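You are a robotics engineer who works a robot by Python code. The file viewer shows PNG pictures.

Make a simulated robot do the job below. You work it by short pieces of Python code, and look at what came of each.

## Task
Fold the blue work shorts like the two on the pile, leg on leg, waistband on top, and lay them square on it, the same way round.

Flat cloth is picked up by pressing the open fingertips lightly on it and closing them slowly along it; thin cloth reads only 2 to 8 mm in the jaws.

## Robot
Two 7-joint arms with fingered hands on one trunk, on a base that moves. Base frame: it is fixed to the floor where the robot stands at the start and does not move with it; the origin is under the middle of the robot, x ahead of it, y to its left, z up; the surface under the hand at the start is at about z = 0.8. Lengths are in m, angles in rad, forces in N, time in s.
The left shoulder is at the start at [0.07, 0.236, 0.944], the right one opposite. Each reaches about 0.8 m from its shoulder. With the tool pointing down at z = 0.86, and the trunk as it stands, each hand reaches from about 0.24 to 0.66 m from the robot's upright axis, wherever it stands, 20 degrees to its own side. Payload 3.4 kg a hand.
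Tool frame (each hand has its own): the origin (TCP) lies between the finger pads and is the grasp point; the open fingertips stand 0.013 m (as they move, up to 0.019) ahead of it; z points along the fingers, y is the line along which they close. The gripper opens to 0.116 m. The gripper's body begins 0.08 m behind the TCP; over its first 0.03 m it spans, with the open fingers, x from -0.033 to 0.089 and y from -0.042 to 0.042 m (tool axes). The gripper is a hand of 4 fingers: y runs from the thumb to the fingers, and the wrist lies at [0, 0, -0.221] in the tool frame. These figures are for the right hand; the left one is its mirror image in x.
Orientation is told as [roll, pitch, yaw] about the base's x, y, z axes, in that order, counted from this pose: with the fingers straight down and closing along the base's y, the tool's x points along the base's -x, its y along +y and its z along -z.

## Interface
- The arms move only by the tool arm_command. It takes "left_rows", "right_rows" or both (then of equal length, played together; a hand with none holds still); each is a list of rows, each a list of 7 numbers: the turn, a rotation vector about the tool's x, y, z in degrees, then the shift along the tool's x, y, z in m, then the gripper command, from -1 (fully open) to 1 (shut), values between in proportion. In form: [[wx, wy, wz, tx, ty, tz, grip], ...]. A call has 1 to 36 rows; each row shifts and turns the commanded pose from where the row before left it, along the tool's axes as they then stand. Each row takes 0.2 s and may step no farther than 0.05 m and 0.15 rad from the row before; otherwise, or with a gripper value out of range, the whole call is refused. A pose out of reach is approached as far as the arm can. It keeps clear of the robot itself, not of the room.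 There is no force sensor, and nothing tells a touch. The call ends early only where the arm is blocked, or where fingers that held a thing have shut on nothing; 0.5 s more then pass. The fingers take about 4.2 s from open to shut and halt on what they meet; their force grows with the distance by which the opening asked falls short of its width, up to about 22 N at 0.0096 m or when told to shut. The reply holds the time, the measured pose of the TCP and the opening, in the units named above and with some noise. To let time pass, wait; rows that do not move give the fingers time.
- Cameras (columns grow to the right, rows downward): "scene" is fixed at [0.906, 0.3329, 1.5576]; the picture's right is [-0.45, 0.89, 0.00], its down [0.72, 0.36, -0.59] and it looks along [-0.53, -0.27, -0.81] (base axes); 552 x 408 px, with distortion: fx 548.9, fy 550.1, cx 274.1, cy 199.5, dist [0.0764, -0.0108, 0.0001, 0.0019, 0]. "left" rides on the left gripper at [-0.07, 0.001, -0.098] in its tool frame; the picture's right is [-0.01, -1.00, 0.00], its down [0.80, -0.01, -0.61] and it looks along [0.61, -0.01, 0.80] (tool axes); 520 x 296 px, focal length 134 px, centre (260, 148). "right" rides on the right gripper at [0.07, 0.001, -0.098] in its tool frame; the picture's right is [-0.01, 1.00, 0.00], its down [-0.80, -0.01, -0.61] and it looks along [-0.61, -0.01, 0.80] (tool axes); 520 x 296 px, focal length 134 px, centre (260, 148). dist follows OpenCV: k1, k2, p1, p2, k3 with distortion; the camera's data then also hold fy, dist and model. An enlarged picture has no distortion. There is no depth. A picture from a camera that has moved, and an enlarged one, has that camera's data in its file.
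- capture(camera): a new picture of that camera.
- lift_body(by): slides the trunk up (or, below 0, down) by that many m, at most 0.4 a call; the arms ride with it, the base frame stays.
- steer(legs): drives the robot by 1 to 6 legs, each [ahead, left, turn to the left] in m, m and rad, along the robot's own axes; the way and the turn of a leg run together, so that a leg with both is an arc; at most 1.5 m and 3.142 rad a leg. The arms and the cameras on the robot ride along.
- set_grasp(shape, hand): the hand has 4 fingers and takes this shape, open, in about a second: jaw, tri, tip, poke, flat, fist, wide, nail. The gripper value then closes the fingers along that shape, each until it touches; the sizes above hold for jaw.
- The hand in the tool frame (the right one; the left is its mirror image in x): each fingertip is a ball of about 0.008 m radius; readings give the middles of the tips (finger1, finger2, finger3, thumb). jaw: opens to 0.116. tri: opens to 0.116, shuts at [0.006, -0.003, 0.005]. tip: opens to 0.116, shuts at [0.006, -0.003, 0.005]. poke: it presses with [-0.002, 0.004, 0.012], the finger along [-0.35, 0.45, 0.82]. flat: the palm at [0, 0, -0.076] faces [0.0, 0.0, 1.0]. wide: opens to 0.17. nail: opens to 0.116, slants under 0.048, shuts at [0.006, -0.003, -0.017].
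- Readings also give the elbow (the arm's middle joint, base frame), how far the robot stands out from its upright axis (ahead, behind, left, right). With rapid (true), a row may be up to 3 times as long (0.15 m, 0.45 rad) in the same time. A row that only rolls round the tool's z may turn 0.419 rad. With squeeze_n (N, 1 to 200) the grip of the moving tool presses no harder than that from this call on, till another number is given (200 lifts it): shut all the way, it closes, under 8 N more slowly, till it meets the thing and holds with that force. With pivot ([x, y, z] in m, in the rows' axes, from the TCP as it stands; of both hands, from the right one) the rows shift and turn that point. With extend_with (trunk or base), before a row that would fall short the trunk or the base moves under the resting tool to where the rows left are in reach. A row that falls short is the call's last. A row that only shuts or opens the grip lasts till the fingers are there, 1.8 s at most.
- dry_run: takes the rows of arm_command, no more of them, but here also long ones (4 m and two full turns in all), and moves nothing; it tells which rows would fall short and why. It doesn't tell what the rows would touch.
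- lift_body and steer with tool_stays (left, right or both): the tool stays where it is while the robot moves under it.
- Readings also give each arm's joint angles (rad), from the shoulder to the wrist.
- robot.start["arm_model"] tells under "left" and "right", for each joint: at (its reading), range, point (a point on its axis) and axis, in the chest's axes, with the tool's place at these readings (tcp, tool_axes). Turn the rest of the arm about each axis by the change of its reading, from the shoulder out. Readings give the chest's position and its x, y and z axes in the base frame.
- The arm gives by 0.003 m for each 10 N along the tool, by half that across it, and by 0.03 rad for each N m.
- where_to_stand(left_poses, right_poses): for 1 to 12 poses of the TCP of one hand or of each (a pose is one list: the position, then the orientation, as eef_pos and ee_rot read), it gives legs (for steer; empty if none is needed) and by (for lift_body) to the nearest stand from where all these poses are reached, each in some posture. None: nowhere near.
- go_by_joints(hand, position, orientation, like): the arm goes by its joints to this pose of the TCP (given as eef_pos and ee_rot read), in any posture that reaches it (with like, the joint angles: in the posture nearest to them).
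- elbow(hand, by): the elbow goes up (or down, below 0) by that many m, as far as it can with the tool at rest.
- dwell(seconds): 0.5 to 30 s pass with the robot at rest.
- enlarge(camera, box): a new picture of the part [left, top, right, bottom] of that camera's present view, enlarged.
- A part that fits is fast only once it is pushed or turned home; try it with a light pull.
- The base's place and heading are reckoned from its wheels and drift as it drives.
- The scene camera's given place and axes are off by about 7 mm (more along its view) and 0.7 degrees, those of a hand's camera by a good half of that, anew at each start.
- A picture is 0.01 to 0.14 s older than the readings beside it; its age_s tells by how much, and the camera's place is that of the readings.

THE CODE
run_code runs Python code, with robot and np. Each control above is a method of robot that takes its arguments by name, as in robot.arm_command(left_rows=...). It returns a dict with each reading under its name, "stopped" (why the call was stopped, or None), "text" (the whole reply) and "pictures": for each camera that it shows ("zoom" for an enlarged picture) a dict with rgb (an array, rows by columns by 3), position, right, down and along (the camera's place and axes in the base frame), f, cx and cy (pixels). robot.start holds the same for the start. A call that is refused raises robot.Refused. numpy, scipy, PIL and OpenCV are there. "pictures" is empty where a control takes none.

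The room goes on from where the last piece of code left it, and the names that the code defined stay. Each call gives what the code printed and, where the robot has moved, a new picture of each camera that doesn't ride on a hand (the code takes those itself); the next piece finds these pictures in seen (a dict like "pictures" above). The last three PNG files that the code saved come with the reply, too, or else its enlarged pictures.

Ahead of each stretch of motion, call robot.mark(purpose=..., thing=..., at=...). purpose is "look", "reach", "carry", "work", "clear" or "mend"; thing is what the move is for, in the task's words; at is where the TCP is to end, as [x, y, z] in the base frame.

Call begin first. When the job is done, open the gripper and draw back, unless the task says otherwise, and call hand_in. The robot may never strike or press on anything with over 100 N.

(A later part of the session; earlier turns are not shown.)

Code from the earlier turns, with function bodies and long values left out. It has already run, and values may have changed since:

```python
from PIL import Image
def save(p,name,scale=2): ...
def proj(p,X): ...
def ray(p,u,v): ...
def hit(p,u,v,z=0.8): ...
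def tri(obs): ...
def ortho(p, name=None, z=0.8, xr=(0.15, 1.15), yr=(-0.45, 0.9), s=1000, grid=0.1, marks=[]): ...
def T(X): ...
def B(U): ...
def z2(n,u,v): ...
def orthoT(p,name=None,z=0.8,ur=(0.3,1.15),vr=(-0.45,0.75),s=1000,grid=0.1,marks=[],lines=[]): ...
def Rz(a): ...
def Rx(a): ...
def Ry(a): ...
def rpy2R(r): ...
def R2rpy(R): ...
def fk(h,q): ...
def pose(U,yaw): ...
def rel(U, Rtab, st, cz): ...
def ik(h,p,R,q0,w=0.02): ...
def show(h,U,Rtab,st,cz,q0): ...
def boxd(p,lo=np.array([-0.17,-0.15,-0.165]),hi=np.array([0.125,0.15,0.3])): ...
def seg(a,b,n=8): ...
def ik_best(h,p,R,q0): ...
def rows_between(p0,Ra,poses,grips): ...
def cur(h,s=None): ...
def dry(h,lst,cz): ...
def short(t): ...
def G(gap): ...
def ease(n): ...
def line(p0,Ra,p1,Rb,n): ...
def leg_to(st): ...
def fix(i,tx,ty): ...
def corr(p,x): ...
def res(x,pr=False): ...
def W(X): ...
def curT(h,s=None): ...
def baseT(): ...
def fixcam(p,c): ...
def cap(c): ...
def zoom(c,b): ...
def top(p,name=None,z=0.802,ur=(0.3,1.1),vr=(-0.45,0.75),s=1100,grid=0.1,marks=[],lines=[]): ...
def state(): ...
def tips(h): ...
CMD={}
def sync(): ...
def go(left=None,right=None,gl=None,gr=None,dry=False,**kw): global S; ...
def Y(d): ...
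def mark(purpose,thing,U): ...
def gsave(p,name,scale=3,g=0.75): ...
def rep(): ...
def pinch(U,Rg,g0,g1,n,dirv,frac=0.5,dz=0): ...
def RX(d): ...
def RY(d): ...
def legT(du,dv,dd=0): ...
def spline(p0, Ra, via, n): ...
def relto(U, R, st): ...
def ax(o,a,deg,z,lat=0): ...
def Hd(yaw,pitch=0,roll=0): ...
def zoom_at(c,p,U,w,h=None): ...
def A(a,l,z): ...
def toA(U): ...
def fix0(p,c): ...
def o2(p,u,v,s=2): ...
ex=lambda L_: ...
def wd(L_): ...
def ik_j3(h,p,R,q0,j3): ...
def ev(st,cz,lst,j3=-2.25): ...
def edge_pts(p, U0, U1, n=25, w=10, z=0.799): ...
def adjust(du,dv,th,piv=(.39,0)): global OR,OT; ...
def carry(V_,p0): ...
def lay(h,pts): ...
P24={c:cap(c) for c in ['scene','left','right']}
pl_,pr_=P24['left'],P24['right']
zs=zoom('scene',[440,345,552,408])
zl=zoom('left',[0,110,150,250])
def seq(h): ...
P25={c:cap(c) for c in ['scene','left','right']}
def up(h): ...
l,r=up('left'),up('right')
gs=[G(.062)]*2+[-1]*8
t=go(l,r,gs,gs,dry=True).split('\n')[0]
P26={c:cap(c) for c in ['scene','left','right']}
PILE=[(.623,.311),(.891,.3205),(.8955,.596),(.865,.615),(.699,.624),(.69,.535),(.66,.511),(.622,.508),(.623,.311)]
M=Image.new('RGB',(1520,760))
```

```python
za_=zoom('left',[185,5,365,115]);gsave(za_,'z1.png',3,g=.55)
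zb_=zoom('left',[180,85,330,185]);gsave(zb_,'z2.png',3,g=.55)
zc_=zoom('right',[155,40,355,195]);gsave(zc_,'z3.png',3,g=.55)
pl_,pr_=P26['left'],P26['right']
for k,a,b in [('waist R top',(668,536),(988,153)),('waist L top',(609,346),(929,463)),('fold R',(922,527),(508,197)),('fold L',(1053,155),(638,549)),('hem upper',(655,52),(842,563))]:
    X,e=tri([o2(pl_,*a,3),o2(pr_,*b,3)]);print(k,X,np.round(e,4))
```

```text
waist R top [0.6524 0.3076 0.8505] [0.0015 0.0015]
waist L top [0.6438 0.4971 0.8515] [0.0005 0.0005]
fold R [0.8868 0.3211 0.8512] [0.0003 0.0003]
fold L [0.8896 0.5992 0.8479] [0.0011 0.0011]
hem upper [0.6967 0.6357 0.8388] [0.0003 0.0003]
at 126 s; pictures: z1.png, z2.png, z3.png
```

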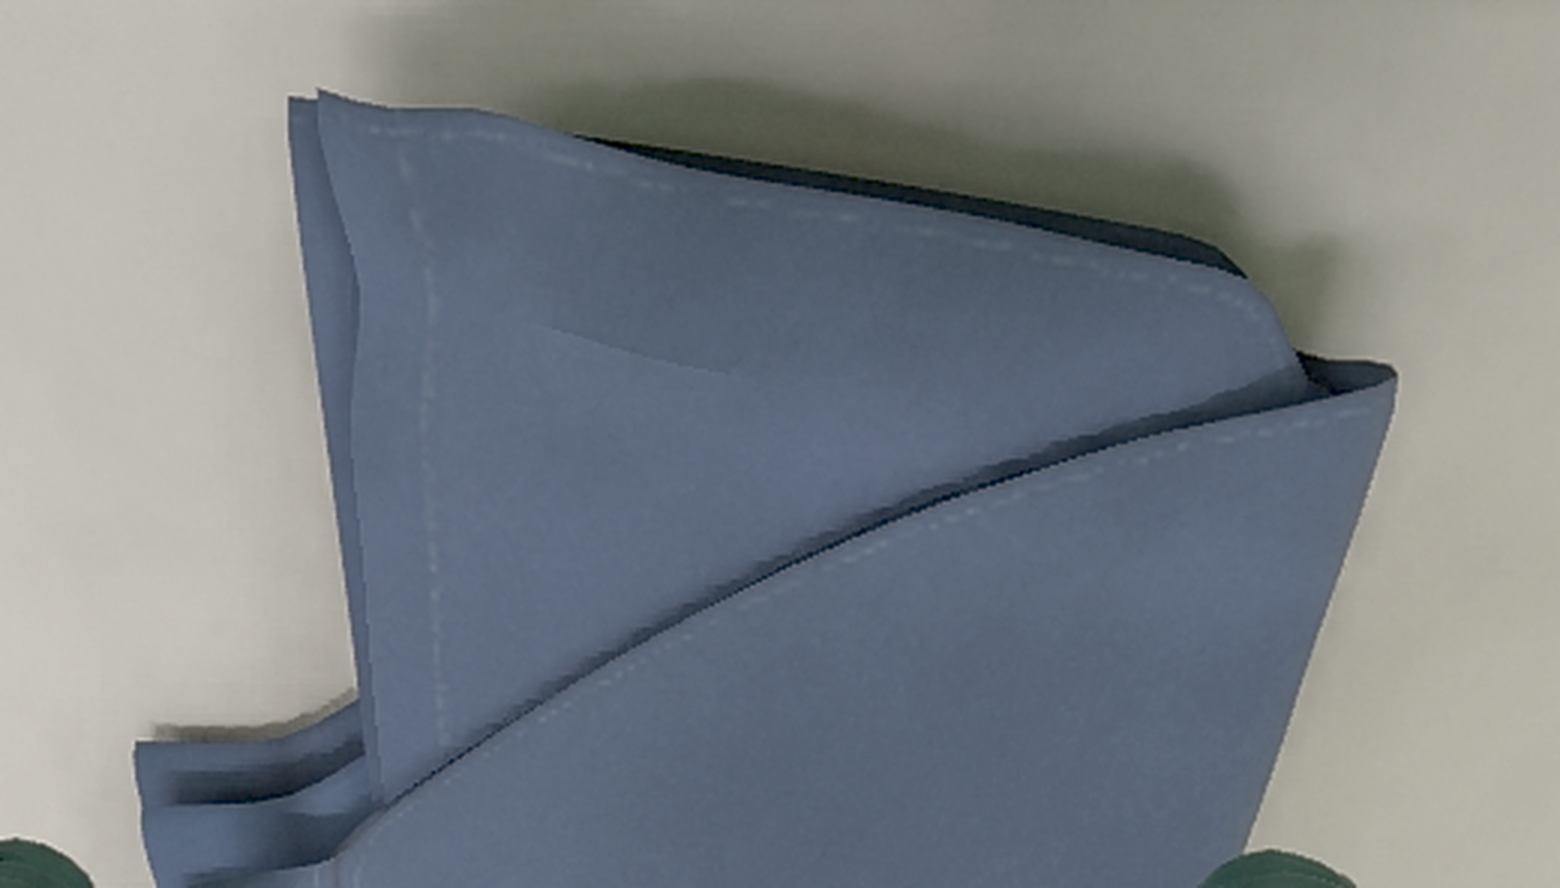

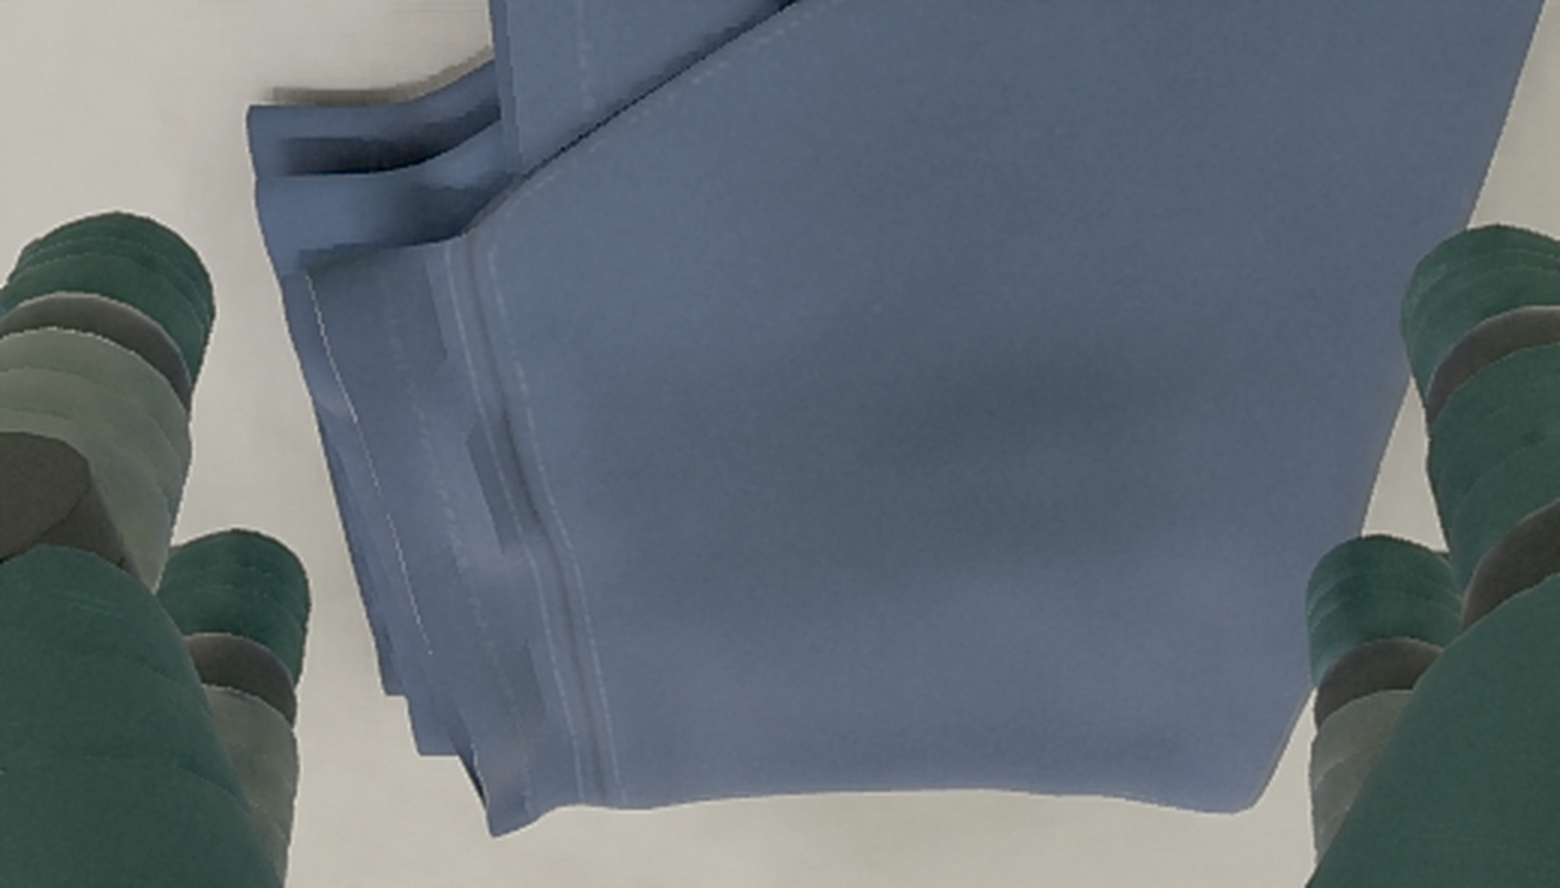

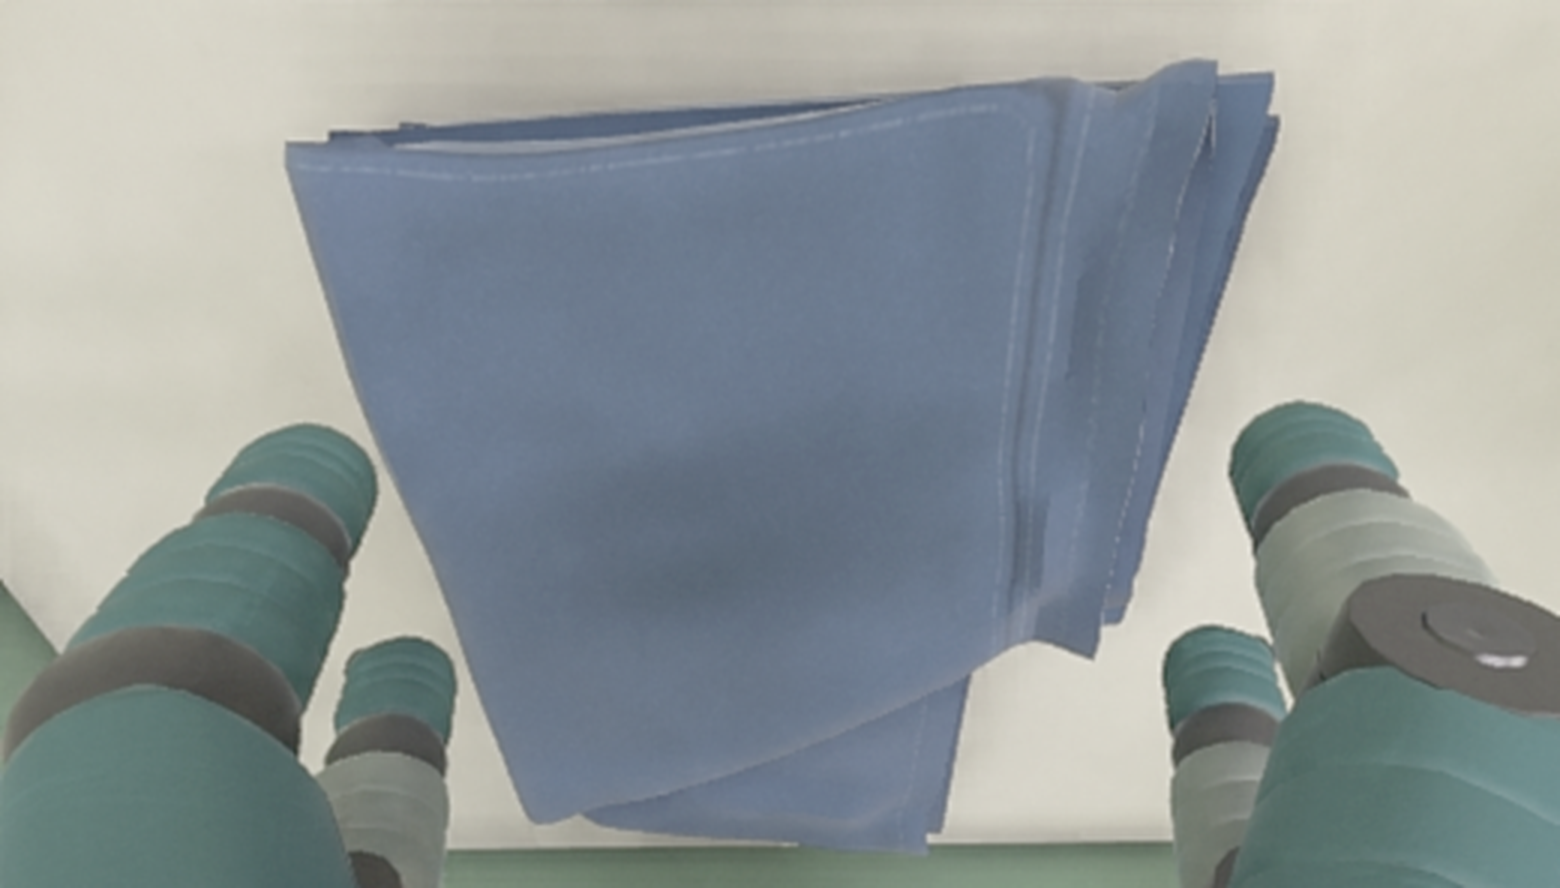

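```python
from PIL import Image
r = robot.capture(camera="scene")
p = r["pictures"]["scene"]
Image.fromarray(np.asarray(p["rgb"]).astype(np.uint8)).resize((1104,816), Image.LANCZOS).save("final_scene.png")
for c in ("left","right"):
    rr = robot.capture(camera=c)
    Image.fromarray(np.asarray(rr["pictures"][c]["rgb"]).astype(np.uint8)).resize((1040,592), Image.LANCZOS).save(f"final_{c}.png")
print(rr["text"][:1500])
```

```text
taken
at 126 s; pictures: final_scene.png, final_left.png, final_right.png
```

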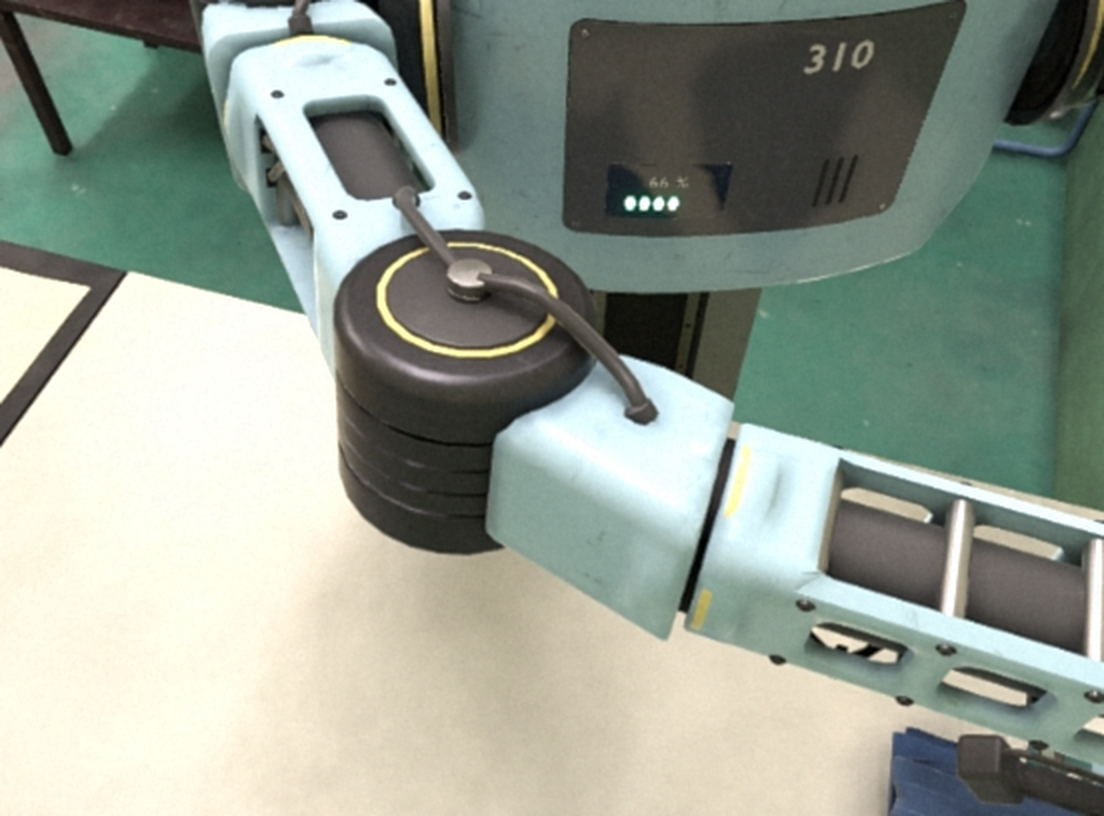

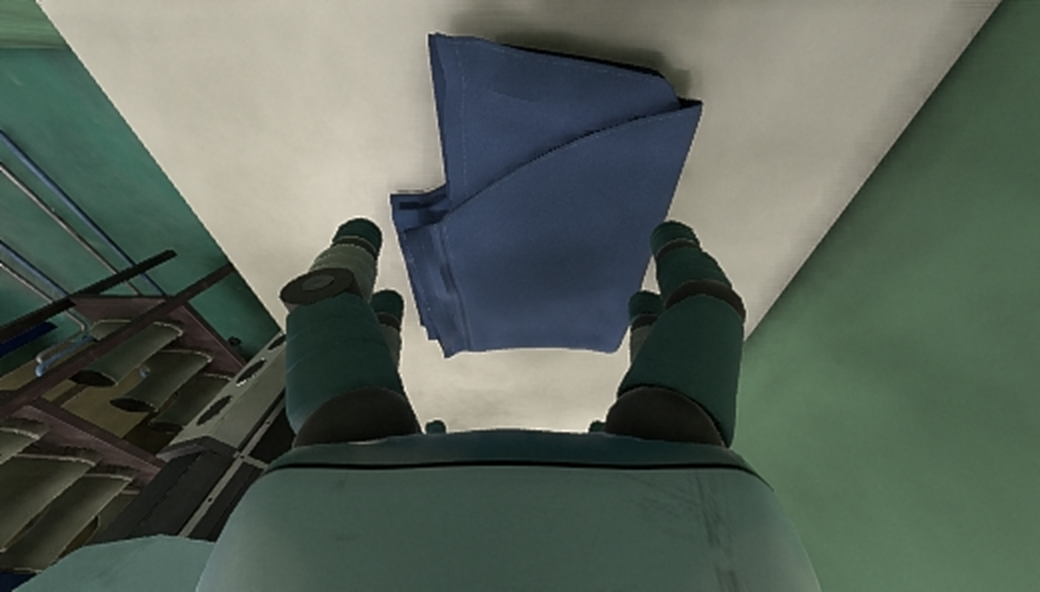

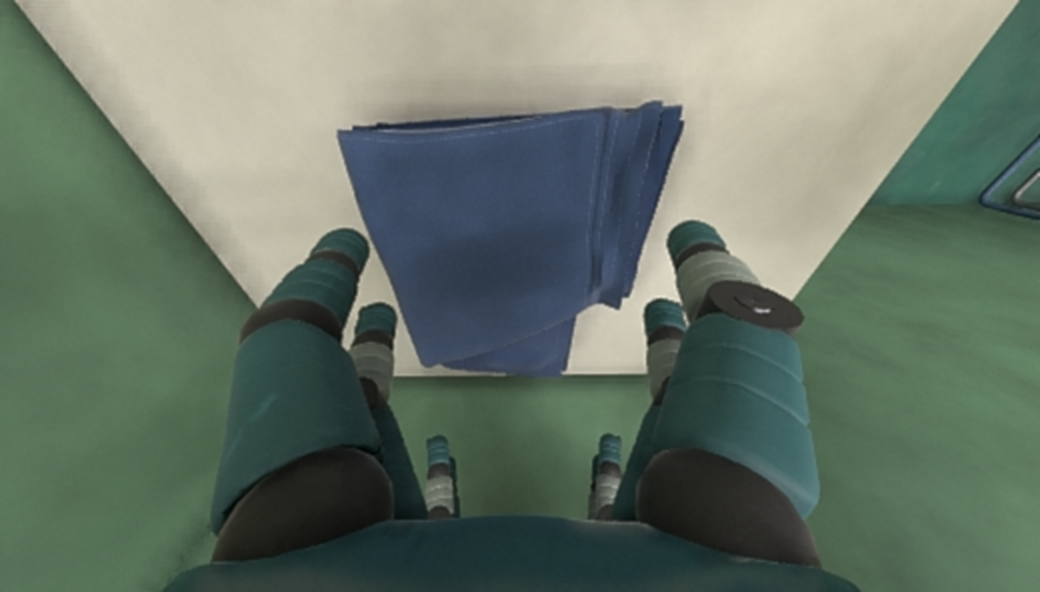

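Request:
hand_in()

```text
Handed in.
```

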